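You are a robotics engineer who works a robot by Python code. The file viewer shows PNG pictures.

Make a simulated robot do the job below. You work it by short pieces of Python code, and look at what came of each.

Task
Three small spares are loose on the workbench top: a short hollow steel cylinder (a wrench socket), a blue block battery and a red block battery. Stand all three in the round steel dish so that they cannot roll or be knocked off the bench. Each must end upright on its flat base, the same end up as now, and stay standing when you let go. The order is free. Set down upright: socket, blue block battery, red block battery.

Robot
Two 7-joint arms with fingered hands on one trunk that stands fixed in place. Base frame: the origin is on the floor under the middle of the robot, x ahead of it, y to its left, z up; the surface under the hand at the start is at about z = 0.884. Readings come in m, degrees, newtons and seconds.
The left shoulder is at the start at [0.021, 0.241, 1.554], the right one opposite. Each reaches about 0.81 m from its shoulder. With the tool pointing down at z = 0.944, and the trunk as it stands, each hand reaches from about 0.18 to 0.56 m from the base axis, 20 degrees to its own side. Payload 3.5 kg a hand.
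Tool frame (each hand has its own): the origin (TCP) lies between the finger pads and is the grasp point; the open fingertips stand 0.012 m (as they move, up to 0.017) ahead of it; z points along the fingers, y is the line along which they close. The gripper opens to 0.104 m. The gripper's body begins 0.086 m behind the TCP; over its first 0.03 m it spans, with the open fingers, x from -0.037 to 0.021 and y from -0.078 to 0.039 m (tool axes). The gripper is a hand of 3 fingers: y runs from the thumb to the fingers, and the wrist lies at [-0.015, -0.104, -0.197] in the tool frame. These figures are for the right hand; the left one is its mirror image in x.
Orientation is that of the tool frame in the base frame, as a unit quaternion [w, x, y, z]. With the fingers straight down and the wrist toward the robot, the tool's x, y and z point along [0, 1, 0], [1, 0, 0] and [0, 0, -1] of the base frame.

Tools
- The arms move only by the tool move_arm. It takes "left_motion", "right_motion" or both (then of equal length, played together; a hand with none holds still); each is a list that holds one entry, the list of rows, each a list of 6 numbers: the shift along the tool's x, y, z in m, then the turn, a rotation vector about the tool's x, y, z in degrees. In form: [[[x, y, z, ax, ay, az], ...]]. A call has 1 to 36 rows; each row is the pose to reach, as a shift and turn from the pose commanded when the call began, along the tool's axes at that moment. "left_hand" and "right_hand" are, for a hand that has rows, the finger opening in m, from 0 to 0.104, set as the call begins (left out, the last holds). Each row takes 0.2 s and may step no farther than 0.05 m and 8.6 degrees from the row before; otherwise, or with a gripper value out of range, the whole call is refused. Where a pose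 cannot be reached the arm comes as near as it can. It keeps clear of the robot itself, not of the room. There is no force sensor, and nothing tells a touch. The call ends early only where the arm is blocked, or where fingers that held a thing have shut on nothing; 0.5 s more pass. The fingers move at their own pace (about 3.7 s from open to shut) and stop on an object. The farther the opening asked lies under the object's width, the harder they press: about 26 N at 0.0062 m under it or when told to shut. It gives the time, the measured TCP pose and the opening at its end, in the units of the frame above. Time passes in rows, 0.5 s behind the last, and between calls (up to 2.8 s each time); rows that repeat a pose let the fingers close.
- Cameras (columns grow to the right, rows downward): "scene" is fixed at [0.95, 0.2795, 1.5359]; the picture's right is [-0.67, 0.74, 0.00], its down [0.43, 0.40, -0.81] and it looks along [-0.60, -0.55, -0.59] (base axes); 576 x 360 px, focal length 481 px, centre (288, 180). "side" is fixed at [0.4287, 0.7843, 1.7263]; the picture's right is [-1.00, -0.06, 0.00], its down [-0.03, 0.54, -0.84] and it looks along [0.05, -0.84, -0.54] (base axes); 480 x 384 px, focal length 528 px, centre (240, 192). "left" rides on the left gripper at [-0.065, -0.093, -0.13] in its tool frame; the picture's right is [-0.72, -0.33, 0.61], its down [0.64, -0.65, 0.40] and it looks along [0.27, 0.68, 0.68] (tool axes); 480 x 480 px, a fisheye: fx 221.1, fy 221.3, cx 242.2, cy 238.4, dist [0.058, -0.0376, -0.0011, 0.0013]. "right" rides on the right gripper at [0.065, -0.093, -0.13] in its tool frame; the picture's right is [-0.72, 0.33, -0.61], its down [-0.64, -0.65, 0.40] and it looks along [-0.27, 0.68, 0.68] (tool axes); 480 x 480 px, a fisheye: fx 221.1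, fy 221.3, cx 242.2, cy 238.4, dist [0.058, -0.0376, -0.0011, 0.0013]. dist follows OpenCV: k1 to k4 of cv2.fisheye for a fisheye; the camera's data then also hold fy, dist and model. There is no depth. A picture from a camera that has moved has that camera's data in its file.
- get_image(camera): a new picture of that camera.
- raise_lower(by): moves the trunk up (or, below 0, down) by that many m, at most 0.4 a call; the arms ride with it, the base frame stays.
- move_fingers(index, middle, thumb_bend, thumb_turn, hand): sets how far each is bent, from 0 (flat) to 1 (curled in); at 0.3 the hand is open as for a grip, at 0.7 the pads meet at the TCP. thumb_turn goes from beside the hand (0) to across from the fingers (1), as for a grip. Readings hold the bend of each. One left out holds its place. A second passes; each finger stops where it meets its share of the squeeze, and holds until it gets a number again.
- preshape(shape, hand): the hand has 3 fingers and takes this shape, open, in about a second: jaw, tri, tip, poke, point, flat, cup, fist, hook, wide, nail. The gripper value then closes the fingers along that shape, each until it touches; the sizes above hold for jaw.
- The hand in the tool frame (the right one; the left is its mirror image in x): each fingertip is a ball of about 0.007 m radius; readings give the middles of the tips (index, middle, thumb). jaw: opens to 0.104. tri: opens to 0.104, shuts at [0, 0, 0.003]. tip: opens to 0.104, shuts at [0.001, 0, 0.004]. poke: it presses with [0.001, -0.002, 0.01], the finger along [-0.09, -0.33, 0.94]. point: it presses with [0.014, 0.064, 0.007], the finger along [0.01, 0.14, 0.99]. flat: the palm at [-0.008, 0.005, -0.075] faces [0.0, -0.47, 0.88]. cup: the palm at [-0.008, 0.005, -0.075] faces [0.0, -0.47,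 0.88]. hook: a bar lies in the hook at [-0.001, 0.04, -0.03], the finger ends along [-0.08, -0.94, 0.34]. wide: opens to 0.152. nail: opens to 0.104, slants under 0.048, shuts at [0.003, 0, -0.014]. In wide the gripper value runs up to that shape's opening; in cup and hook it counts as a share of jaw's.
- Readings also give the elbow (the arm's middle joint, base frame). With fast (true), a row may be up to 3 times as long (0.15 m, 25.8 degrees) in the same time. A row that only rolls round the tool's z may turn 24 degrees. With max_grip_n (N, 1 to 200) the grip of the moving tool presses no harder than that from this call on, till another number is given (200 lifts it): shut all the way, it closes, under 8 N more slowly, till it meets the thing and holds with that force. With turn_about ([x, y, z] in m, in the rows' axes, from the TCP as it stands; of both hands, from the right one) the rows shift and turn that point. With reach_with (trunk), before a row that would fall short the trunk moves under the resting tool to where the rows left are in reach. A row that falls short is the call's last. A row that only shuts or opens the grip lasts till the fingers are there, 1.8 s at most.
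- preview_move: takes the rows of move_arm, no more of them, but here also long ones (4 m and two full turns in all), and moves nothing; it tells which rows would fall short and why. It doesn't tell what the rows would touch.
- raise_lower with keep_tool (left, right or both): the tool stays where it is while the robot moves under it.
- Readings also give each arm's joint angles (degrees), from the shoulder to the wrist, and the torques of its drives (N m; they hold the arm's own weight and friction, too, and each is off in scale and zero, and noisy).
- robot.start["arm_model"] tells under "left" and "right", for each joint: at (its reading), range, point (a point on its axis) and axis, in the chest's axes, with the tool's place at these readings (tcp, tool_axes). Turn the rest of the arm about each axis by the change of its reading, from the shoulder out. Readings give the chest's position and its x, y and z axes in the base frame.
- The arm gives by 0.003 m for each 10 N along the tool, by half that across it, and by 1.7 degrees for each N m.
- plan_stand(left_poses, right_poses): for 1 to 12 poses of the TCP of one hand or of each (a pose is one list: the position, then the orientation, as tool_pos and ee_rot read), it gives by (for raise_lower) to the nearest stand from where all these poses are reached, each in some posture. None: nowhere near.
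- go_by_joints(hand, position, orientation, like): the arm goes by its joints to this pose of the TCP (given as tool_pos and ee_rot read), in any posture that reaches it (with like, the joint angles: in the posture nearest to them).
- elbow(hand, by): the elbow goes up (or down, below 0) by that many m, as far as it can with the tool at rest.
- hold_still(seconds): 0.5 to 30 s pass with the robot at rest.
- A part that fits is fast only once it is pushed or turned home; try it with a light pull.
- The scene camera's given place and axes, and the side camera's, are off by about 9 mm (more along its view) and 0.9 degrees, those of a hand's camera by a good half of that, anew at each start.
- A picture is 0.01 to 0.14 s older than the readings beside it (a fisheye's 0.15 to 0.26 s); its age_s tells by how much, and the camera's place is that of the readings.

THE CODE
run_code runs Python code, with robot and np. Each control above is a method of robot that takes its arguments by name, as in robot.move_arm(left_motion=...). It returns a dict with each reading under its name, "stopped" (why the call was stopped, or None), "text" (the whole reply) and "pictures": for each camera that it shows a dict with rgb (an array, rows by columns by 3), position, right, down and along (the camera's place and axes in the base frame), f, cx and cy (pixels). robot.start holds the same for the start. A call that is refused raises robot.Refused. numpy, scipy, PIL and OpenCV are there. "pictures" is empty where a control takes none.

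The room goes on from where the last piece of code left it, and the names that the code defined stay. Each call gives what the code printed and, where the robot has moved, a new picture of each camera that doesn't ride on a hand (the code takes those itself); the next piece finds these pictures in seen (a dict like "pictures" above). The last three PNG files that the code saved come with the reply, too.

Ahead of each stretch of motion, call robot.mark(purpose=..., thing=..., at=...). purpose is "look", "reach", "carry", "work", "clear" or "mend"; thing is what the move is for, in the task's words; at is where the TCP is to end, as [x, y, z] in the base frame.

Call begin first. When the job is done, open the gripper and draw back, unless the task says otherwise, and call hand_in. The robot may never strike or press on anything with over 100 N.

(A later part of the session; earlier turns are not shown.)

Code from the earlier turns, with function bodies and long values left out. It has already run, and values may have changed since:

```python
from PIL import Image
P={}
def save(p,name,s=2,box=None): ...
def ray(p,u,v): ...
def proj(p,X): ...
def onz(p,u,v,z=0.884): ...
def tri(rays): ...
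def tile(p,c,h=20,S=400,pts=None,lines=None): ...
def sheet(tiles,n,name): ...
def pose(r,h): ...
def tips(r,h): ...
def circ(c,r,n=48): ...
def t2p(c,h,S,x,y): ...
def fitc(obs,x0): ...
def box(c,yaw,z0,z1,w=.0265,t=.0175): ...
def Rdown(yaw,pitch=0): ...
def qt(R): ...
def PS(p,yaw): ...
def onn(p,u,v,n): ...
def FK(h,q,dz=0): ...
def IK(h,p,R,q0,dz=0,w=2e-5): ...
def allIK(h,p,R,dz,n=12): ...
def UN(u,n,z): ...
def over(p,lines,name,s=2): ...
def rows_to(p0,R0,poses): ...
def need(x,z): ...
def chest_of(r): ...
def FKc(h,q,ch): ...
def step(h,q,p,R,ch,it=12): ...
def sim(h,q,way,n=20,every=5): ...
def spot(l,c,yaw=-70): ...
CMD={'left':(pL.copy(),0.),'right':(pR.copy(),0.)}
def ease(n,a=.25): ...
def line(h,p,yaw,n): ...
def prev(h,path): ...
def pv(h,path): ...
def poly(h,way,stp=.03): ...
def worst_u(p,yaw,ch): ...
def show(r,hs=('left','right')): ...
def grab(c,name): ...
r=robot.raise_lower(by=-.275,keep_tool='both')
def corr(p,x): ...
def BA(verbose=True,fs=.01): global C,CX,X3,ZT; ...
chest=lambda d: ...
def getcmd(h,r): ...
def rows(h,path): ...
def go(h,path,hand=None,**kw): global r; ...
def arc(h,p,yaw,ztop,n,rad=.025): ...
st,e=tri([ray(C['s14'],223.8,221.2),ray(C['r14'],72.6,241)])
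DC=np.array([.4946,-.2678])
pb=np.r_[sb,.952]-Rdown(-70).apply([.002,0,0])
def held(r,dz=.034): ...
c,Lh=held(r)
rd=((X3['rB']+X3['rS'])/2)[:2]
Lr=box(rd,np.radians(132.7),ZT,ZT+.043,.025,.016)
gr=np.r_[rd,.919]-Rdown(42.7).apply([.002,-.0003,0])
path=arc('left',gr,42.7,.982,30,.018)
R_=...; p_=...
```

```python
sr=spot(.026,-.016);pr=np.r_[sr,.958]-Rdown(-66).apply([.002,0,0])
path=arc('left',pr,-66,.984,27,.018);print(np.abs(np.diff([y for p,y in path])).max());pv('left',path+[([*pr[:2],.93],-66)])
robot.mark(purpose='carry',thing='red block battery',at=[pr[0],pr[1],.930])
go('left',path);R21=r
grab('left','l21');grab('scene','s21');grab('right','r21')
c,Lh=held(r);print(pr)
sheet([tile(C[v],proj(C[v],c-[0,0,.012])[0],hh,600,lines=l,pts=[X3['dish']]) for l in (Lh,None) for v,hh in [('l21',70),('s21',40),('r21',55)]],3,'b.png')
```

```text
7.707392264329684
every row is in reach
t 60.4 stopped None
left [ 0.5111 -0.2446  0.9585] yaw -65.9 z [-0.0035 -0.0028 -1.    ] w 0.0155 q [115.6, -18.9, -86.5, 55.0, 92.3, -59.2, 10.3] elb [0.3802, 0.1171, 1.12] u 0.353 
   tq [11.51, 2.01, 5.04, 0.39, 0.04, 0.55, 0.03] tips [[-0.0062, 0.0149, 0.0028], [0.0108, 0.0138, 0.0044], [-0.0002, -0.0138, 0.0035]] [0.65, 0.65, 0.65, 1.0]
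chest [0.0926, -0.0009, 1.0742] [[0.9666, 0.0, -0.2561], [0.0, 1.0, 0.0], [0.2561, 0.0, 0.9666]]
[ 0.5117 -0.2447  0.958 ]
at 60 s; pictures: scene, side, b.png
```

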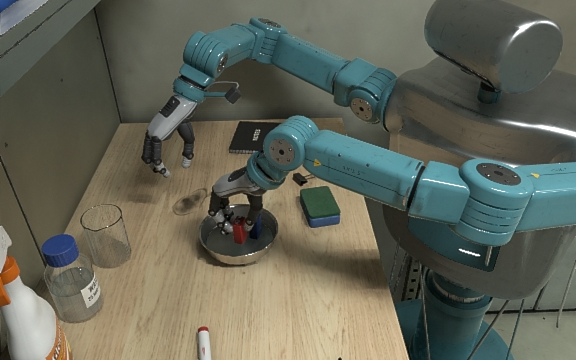

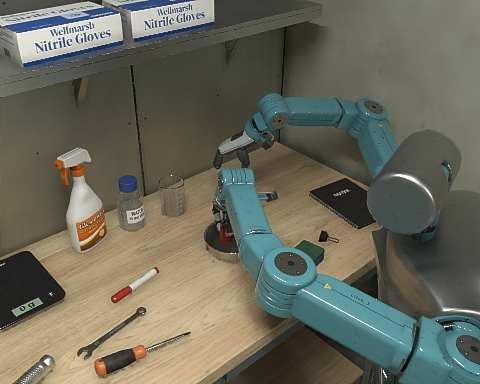

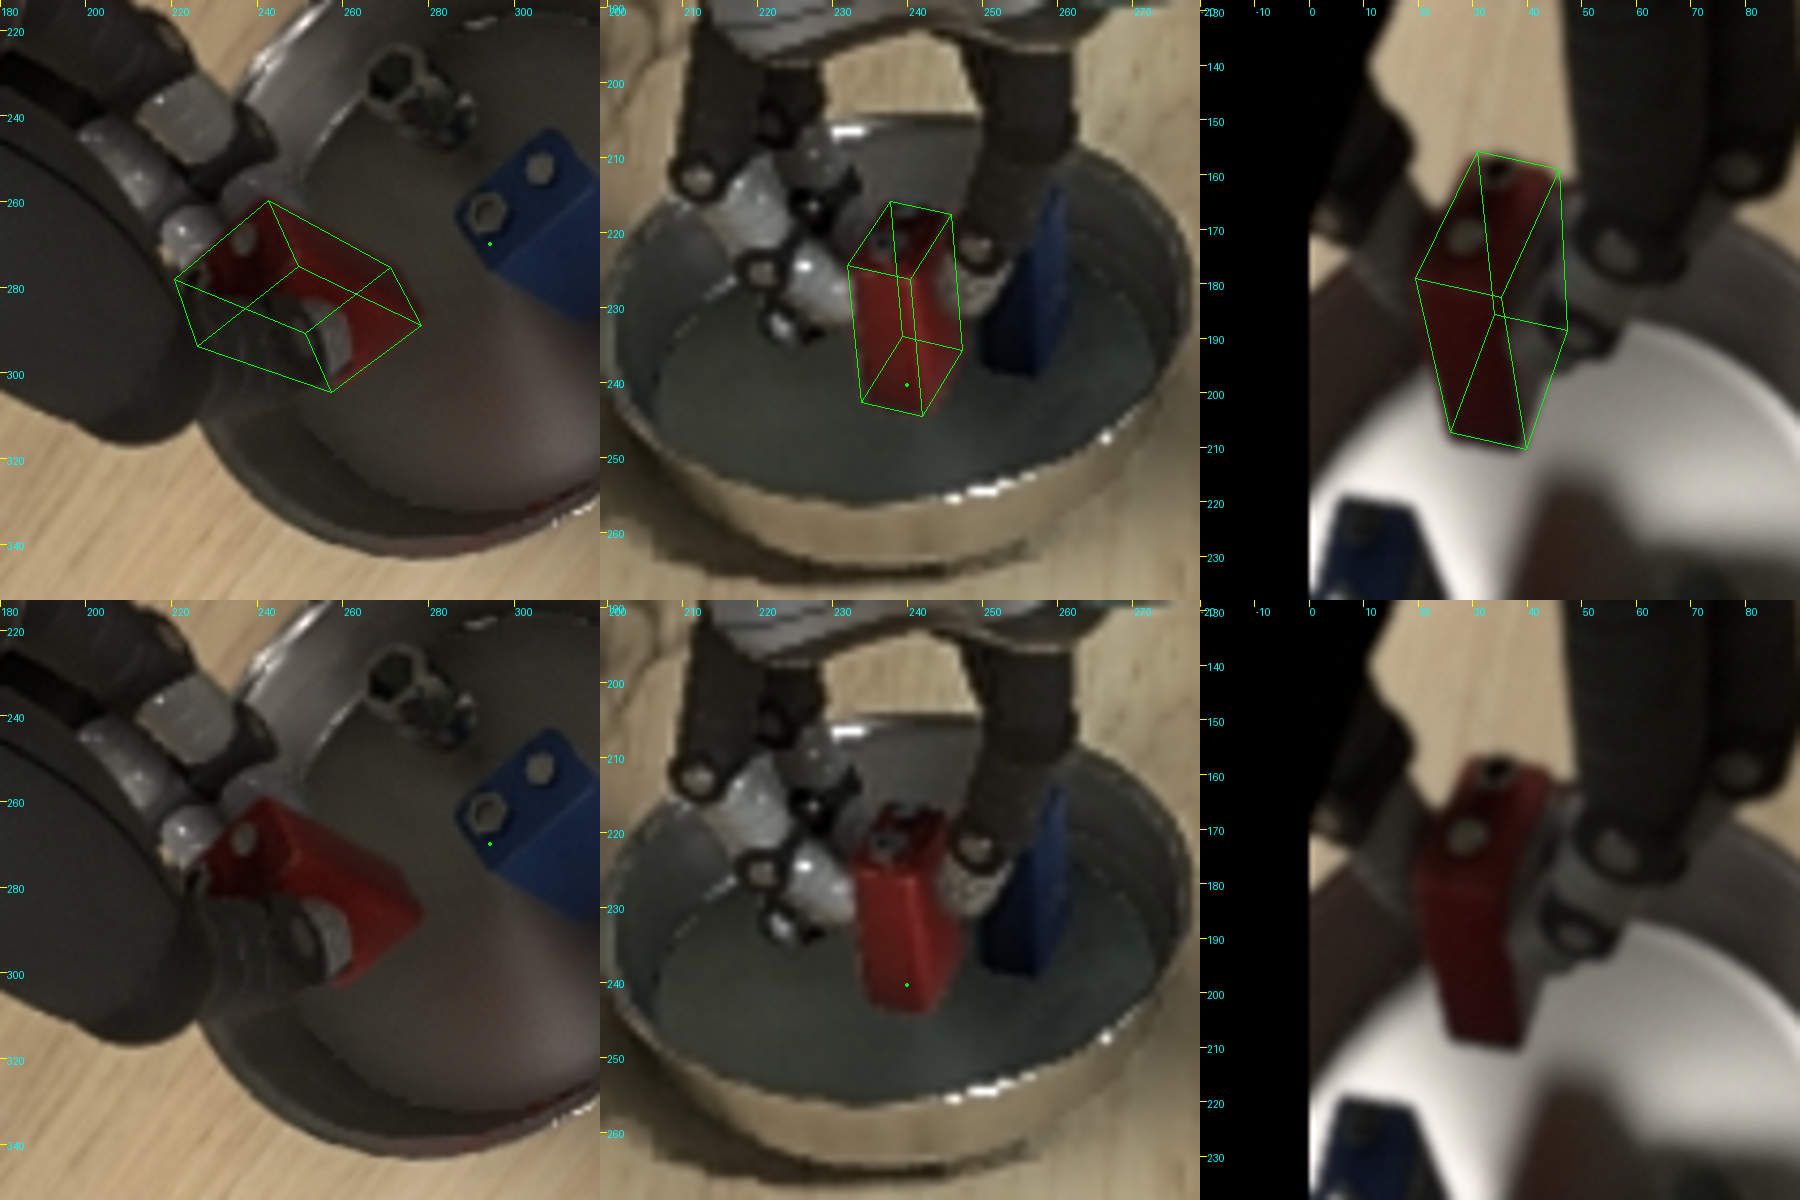

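```python
pr[2]=.929
go('left',line('left',pr,-66,6));R22=r
grab('left','l22');grab('scene','s22');grab('right','r22')
c,Lh=held(r)
sheet([tile(C[v],proj(C[v],c-[0,0,.012])[0],hh,600) for v,hh in [('l22',70),('s22',40),('r22',55)]],3,'b.png')
```

```text
t 61.9 stopped None
left [ 0.5108 -0.2434  0.9329] yaw -65.9 z [ 0.0013 -0.0059 -1.    ] w 0.0159 q [112.6, -18.2, -88.3, 57.1, 89.8, -56.8, 11.8] elb [0.3858, 0.122, 1.1087] u 0.36 
   tq [9.48, 0.73, 3.56, 0.44, 0.0, 0.07, 0.02] tips [[-0.0061, 0.0145, 0.0025], [0.0107, 0.0138, 0.0028], [-0.0002, -0.0138, 0.0035]] [0.65, 0.65, 0.65, 1.0]
chest [0.0922, -0.0007, 1.0743] [[0.9668, -0.0001, -0.2557], [0.0, 1.0, -0.0002], [0.2557, 0.0002, 0.9668]]
at 62 s; pictures: scene, side, b.png
```

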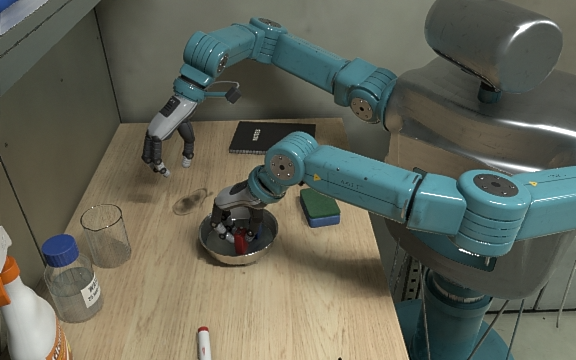

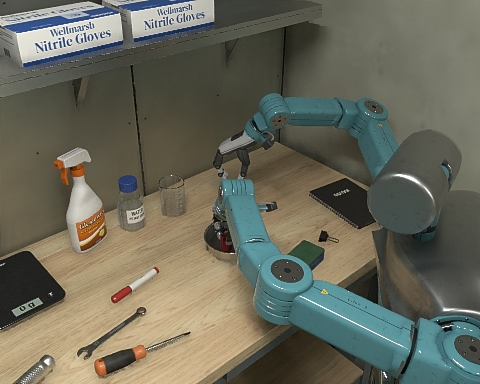

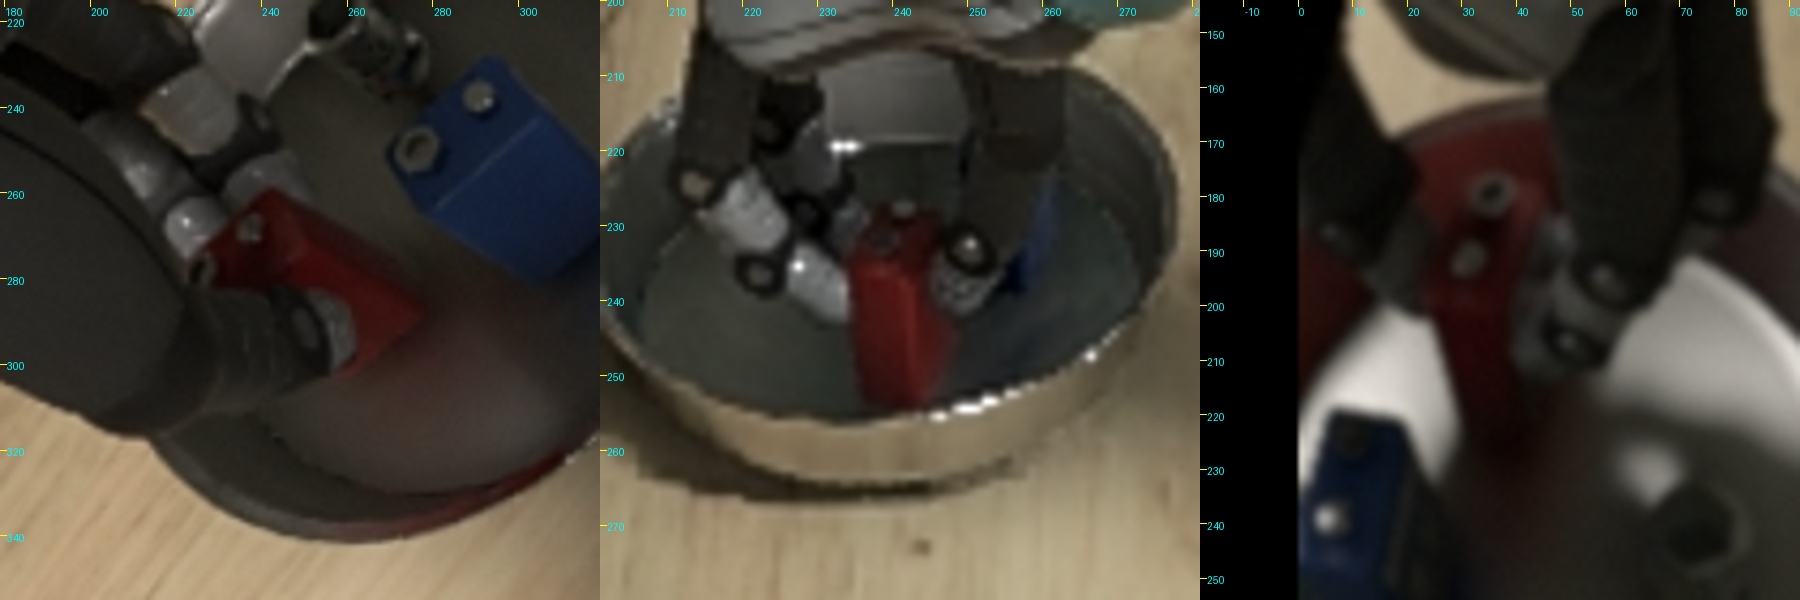

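```python
END=[.50,-.09,1.04]
robot.mark(purpose='clear',thing='red block battery',at=END)
go('left',[(pr+[0,0,.0015],-66),(pr+[0,0,.0025],-66)],hand=.036)
grab('left','l23');grab('scene','s23');grab('right','r23')
sheet([tile(C[v],proj(C[v],c-[0,0,.012])[0],hh,600) for v,hh in [('l23',70),('s23',40),('r23',55)]],3,'b.png')
path=arc('left',END,-66,1.04,14,.065);print(np.array([p for p,y in path]));pv('left',path)
```

```text
t 62.8 stopped None
left [ 0.5108 -0.2434  0.933 ] yaw -65.8 z [-0.0031 -0.0047 -1.    ] w 0.0216 q [112.7, -18.3, -88.2, 56.9, 89.8, -57.0, 11.7] elb [0.3858, 0.122, 1.1087] u 0.36 
   tq [11.9, 1.61, 4.94, 0.0, 0.09, 0.51, 0.06] tips [[-0.0059, 0.018, 0.0033], [0.0102, 0.0167, 0.0043], [-0.0005, -0.0187, 0.0032]] [0.62, 0.62, 0.63, 1.0]
chest [0.0926, -0.0009, 1.0741] [[0.9666, 0.0, -0.2561], [0.0, 1.0, 0.0], [0.2561, 0.0, 0.9666]]
[[ 0.5117 -0.2447  0.9363]
 [ 0.5117 -0.2447  0.9457]
 [ 0.5117 -0.2447  0.9598]
 [ 0.5117 -0.2447  0.9761]
 [ 0.5116 -0.2431  0.9923]
 [ 0.5112 -0.2376  1.0083]
 [ 0.5103 -0.2264  1.0229]
 [ 0.5089 -0.2075  1.0339]
 [ 0.5071 -0.1831  1.0392]
 [ 0.5051 -0.1571  1.04  ]
 [ 0.5031 -0.1312  1.04  ]
 [ 0.5015 -0.1101  1.04  ]
 [ 0.5005 -0.0963  1.04  ]
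 [ 0.5    -0.09    1.04  ]]
every row is in reach
at 63 s; pictures: scene, side, b.png
```

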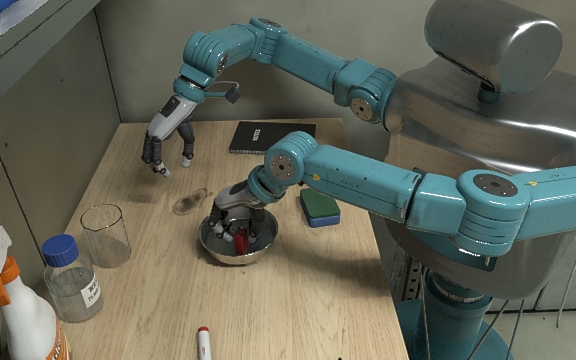

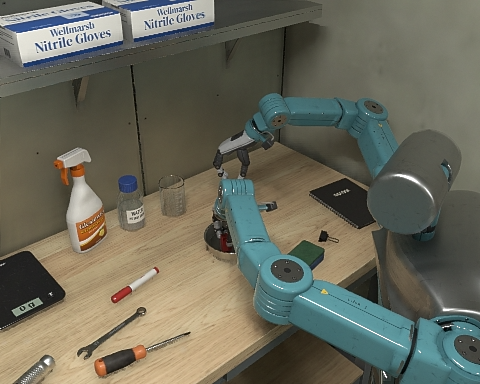

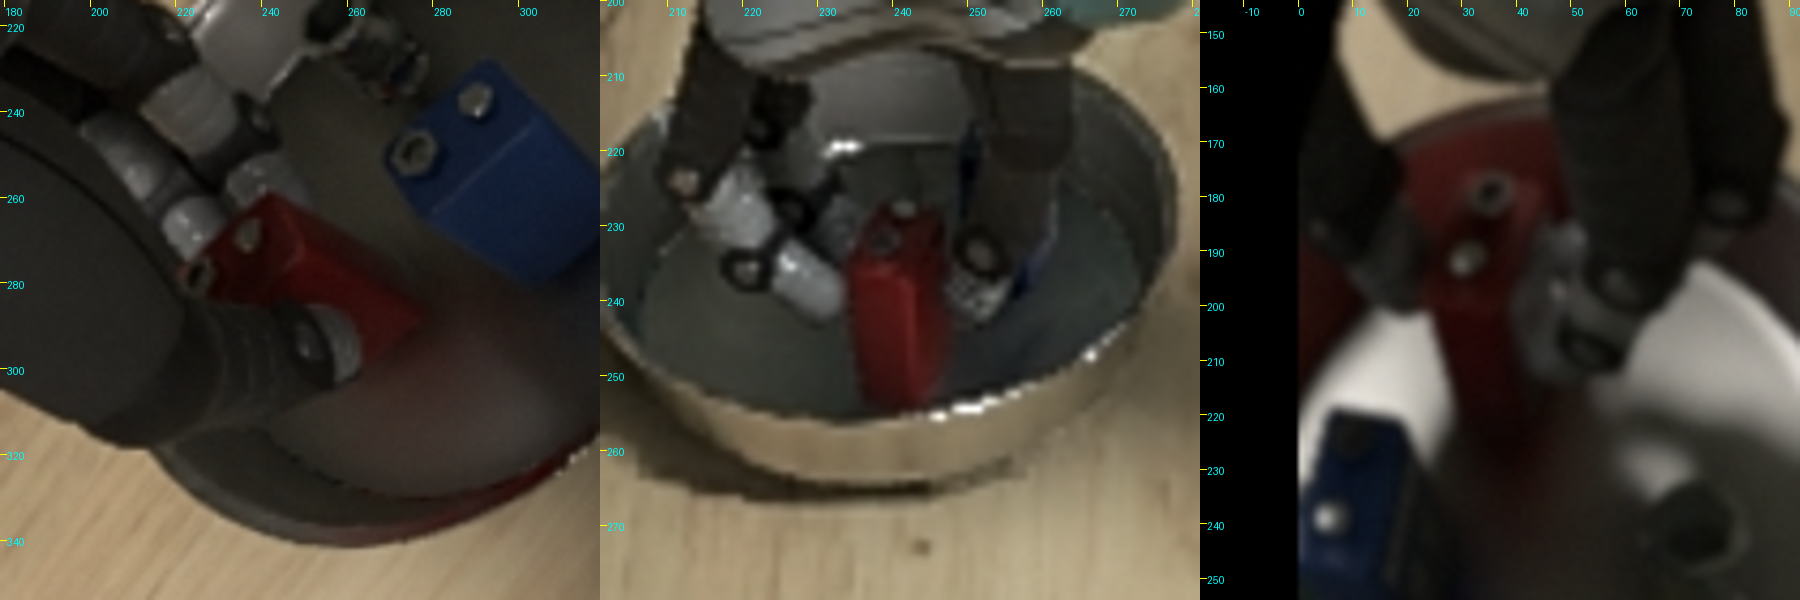

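```python
go('left',path,hand=.08)
grab('left','l24');grab('scene','s24');grab('right','r24');grab('side','d24')
D3=np.r_[DC,.91]
sheet([tile(C[v],proj(C[v],D3)[0],hh,600) for v,hh in [('s24',50),('r24',80),('l24',70),('d24',40)]],2,'b.png')
Image.fromarray(np.vstack([np.array(P['scene']['rgb']),np.array(C['s24']['rgb'])]).astype(np.uint8)).resize((1152,1440),Image.BICUBIC).save('a.png')
```

```text
t 66.1 stopped None
left [ 0.4997 -0.0911  1.0406] yaw -65.8 z [-0.0011 -0.0043 -1.    ] w 0.0793 q [124.8, 11.6, -83.4, 87.8, 100.7, -64.7, 14.7] elb [0.3942, 0.2745, 1.1739] u 0.473 
   tq [11.59, 1.42, 6.39, -1.36, 0.1, 0.37, 0.07] tips [[-0.0065, 0.0473, 0.0041], [0.0104, 0.0468, 0.003], [0.0005, -0.0482, 0.0025]] [0.39, 0.4, 0.39, 0.99]
chest [0.0927, -0.0009, 1.0739] [[0.9666, 0.0, -0.2564], [0.0, 1.0, 0.0], [0.2564, 0.0, 0.9666]]
at 66 s; pictures: scene, side, b.png, a.png
```

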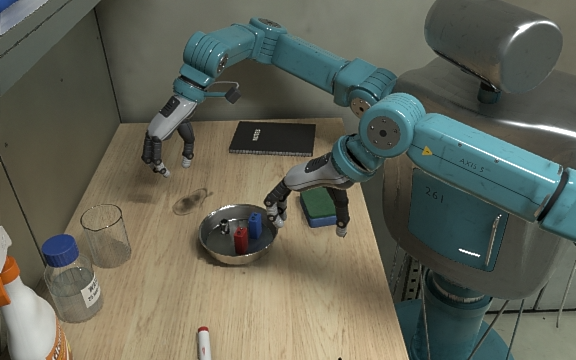

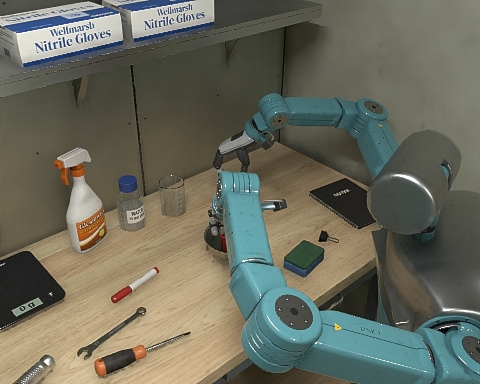

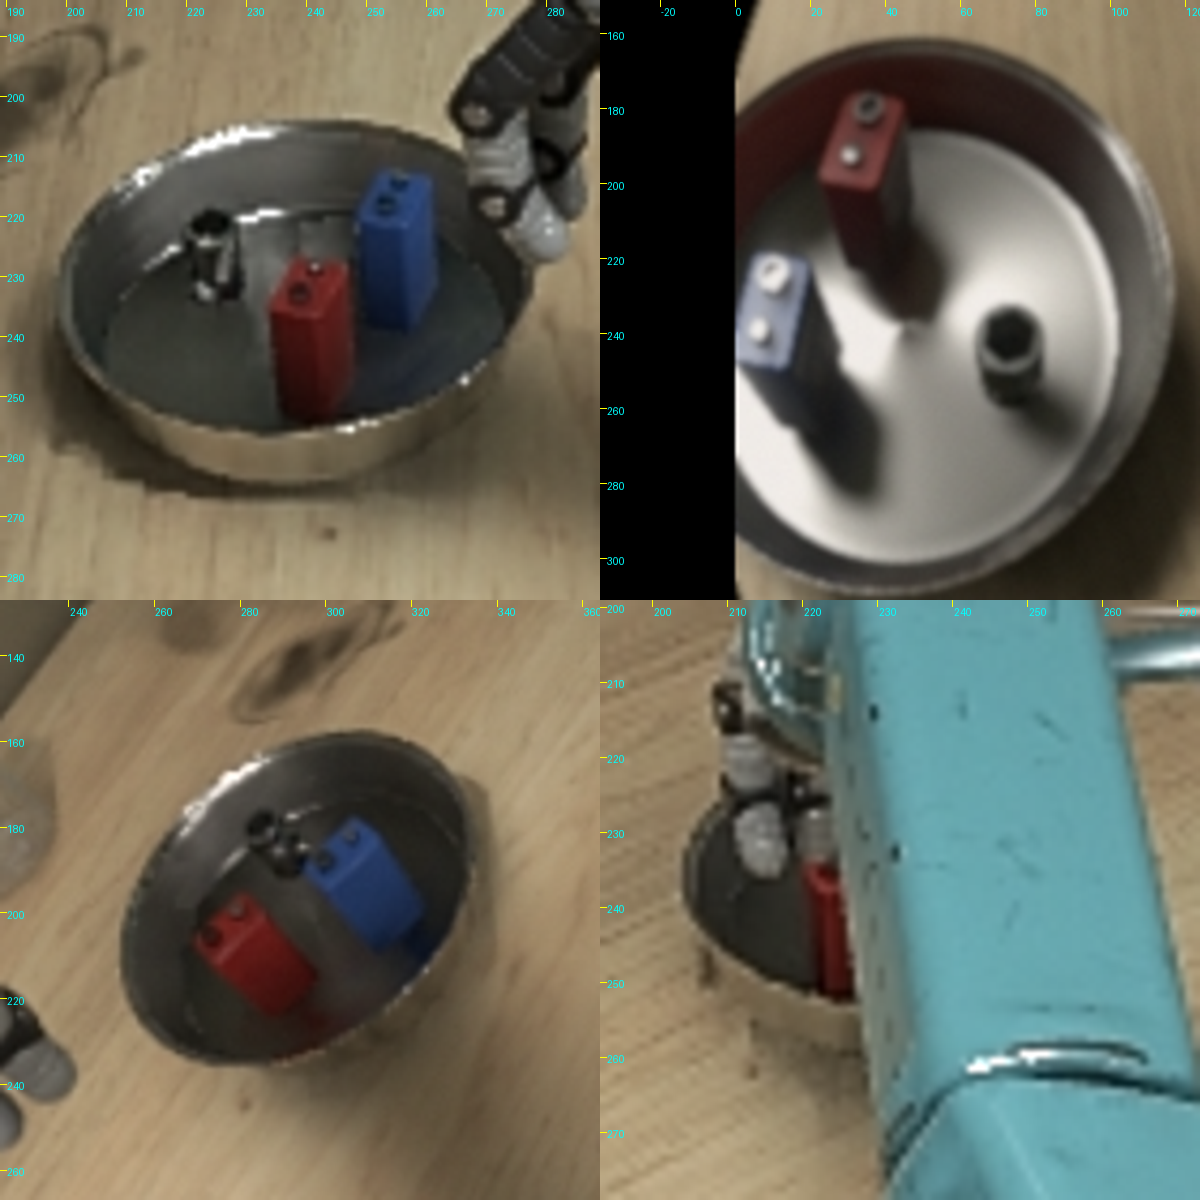

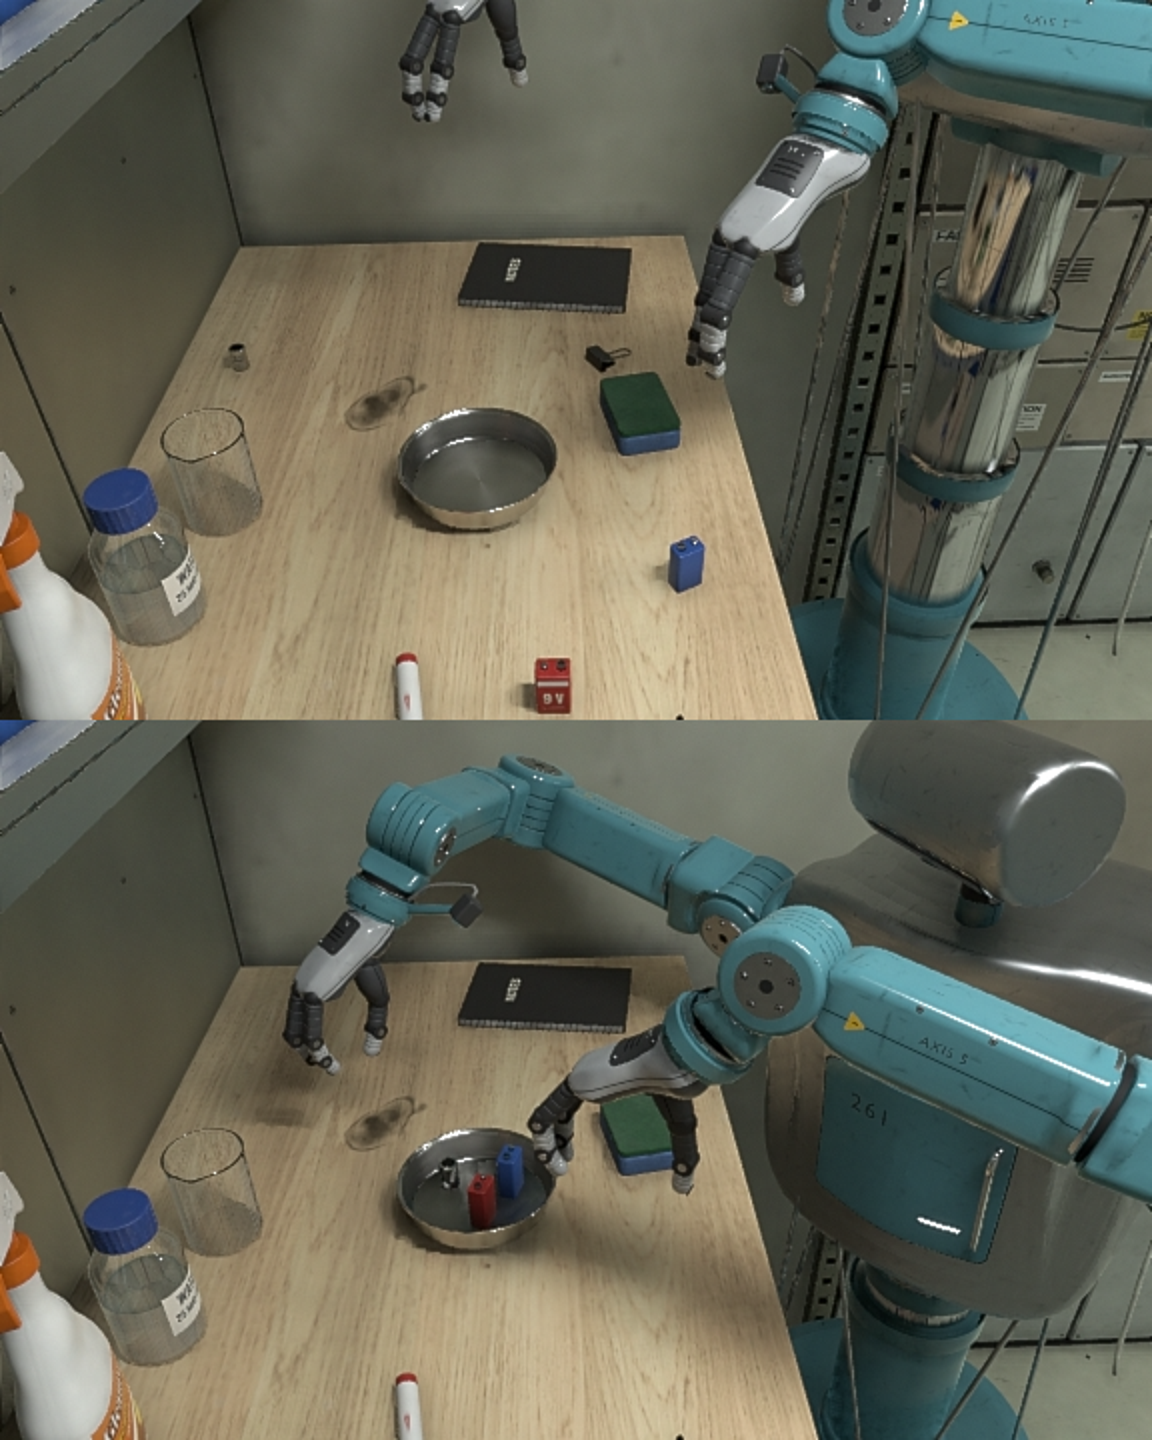

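Request:
hand_in()

```text
Handed in.
```

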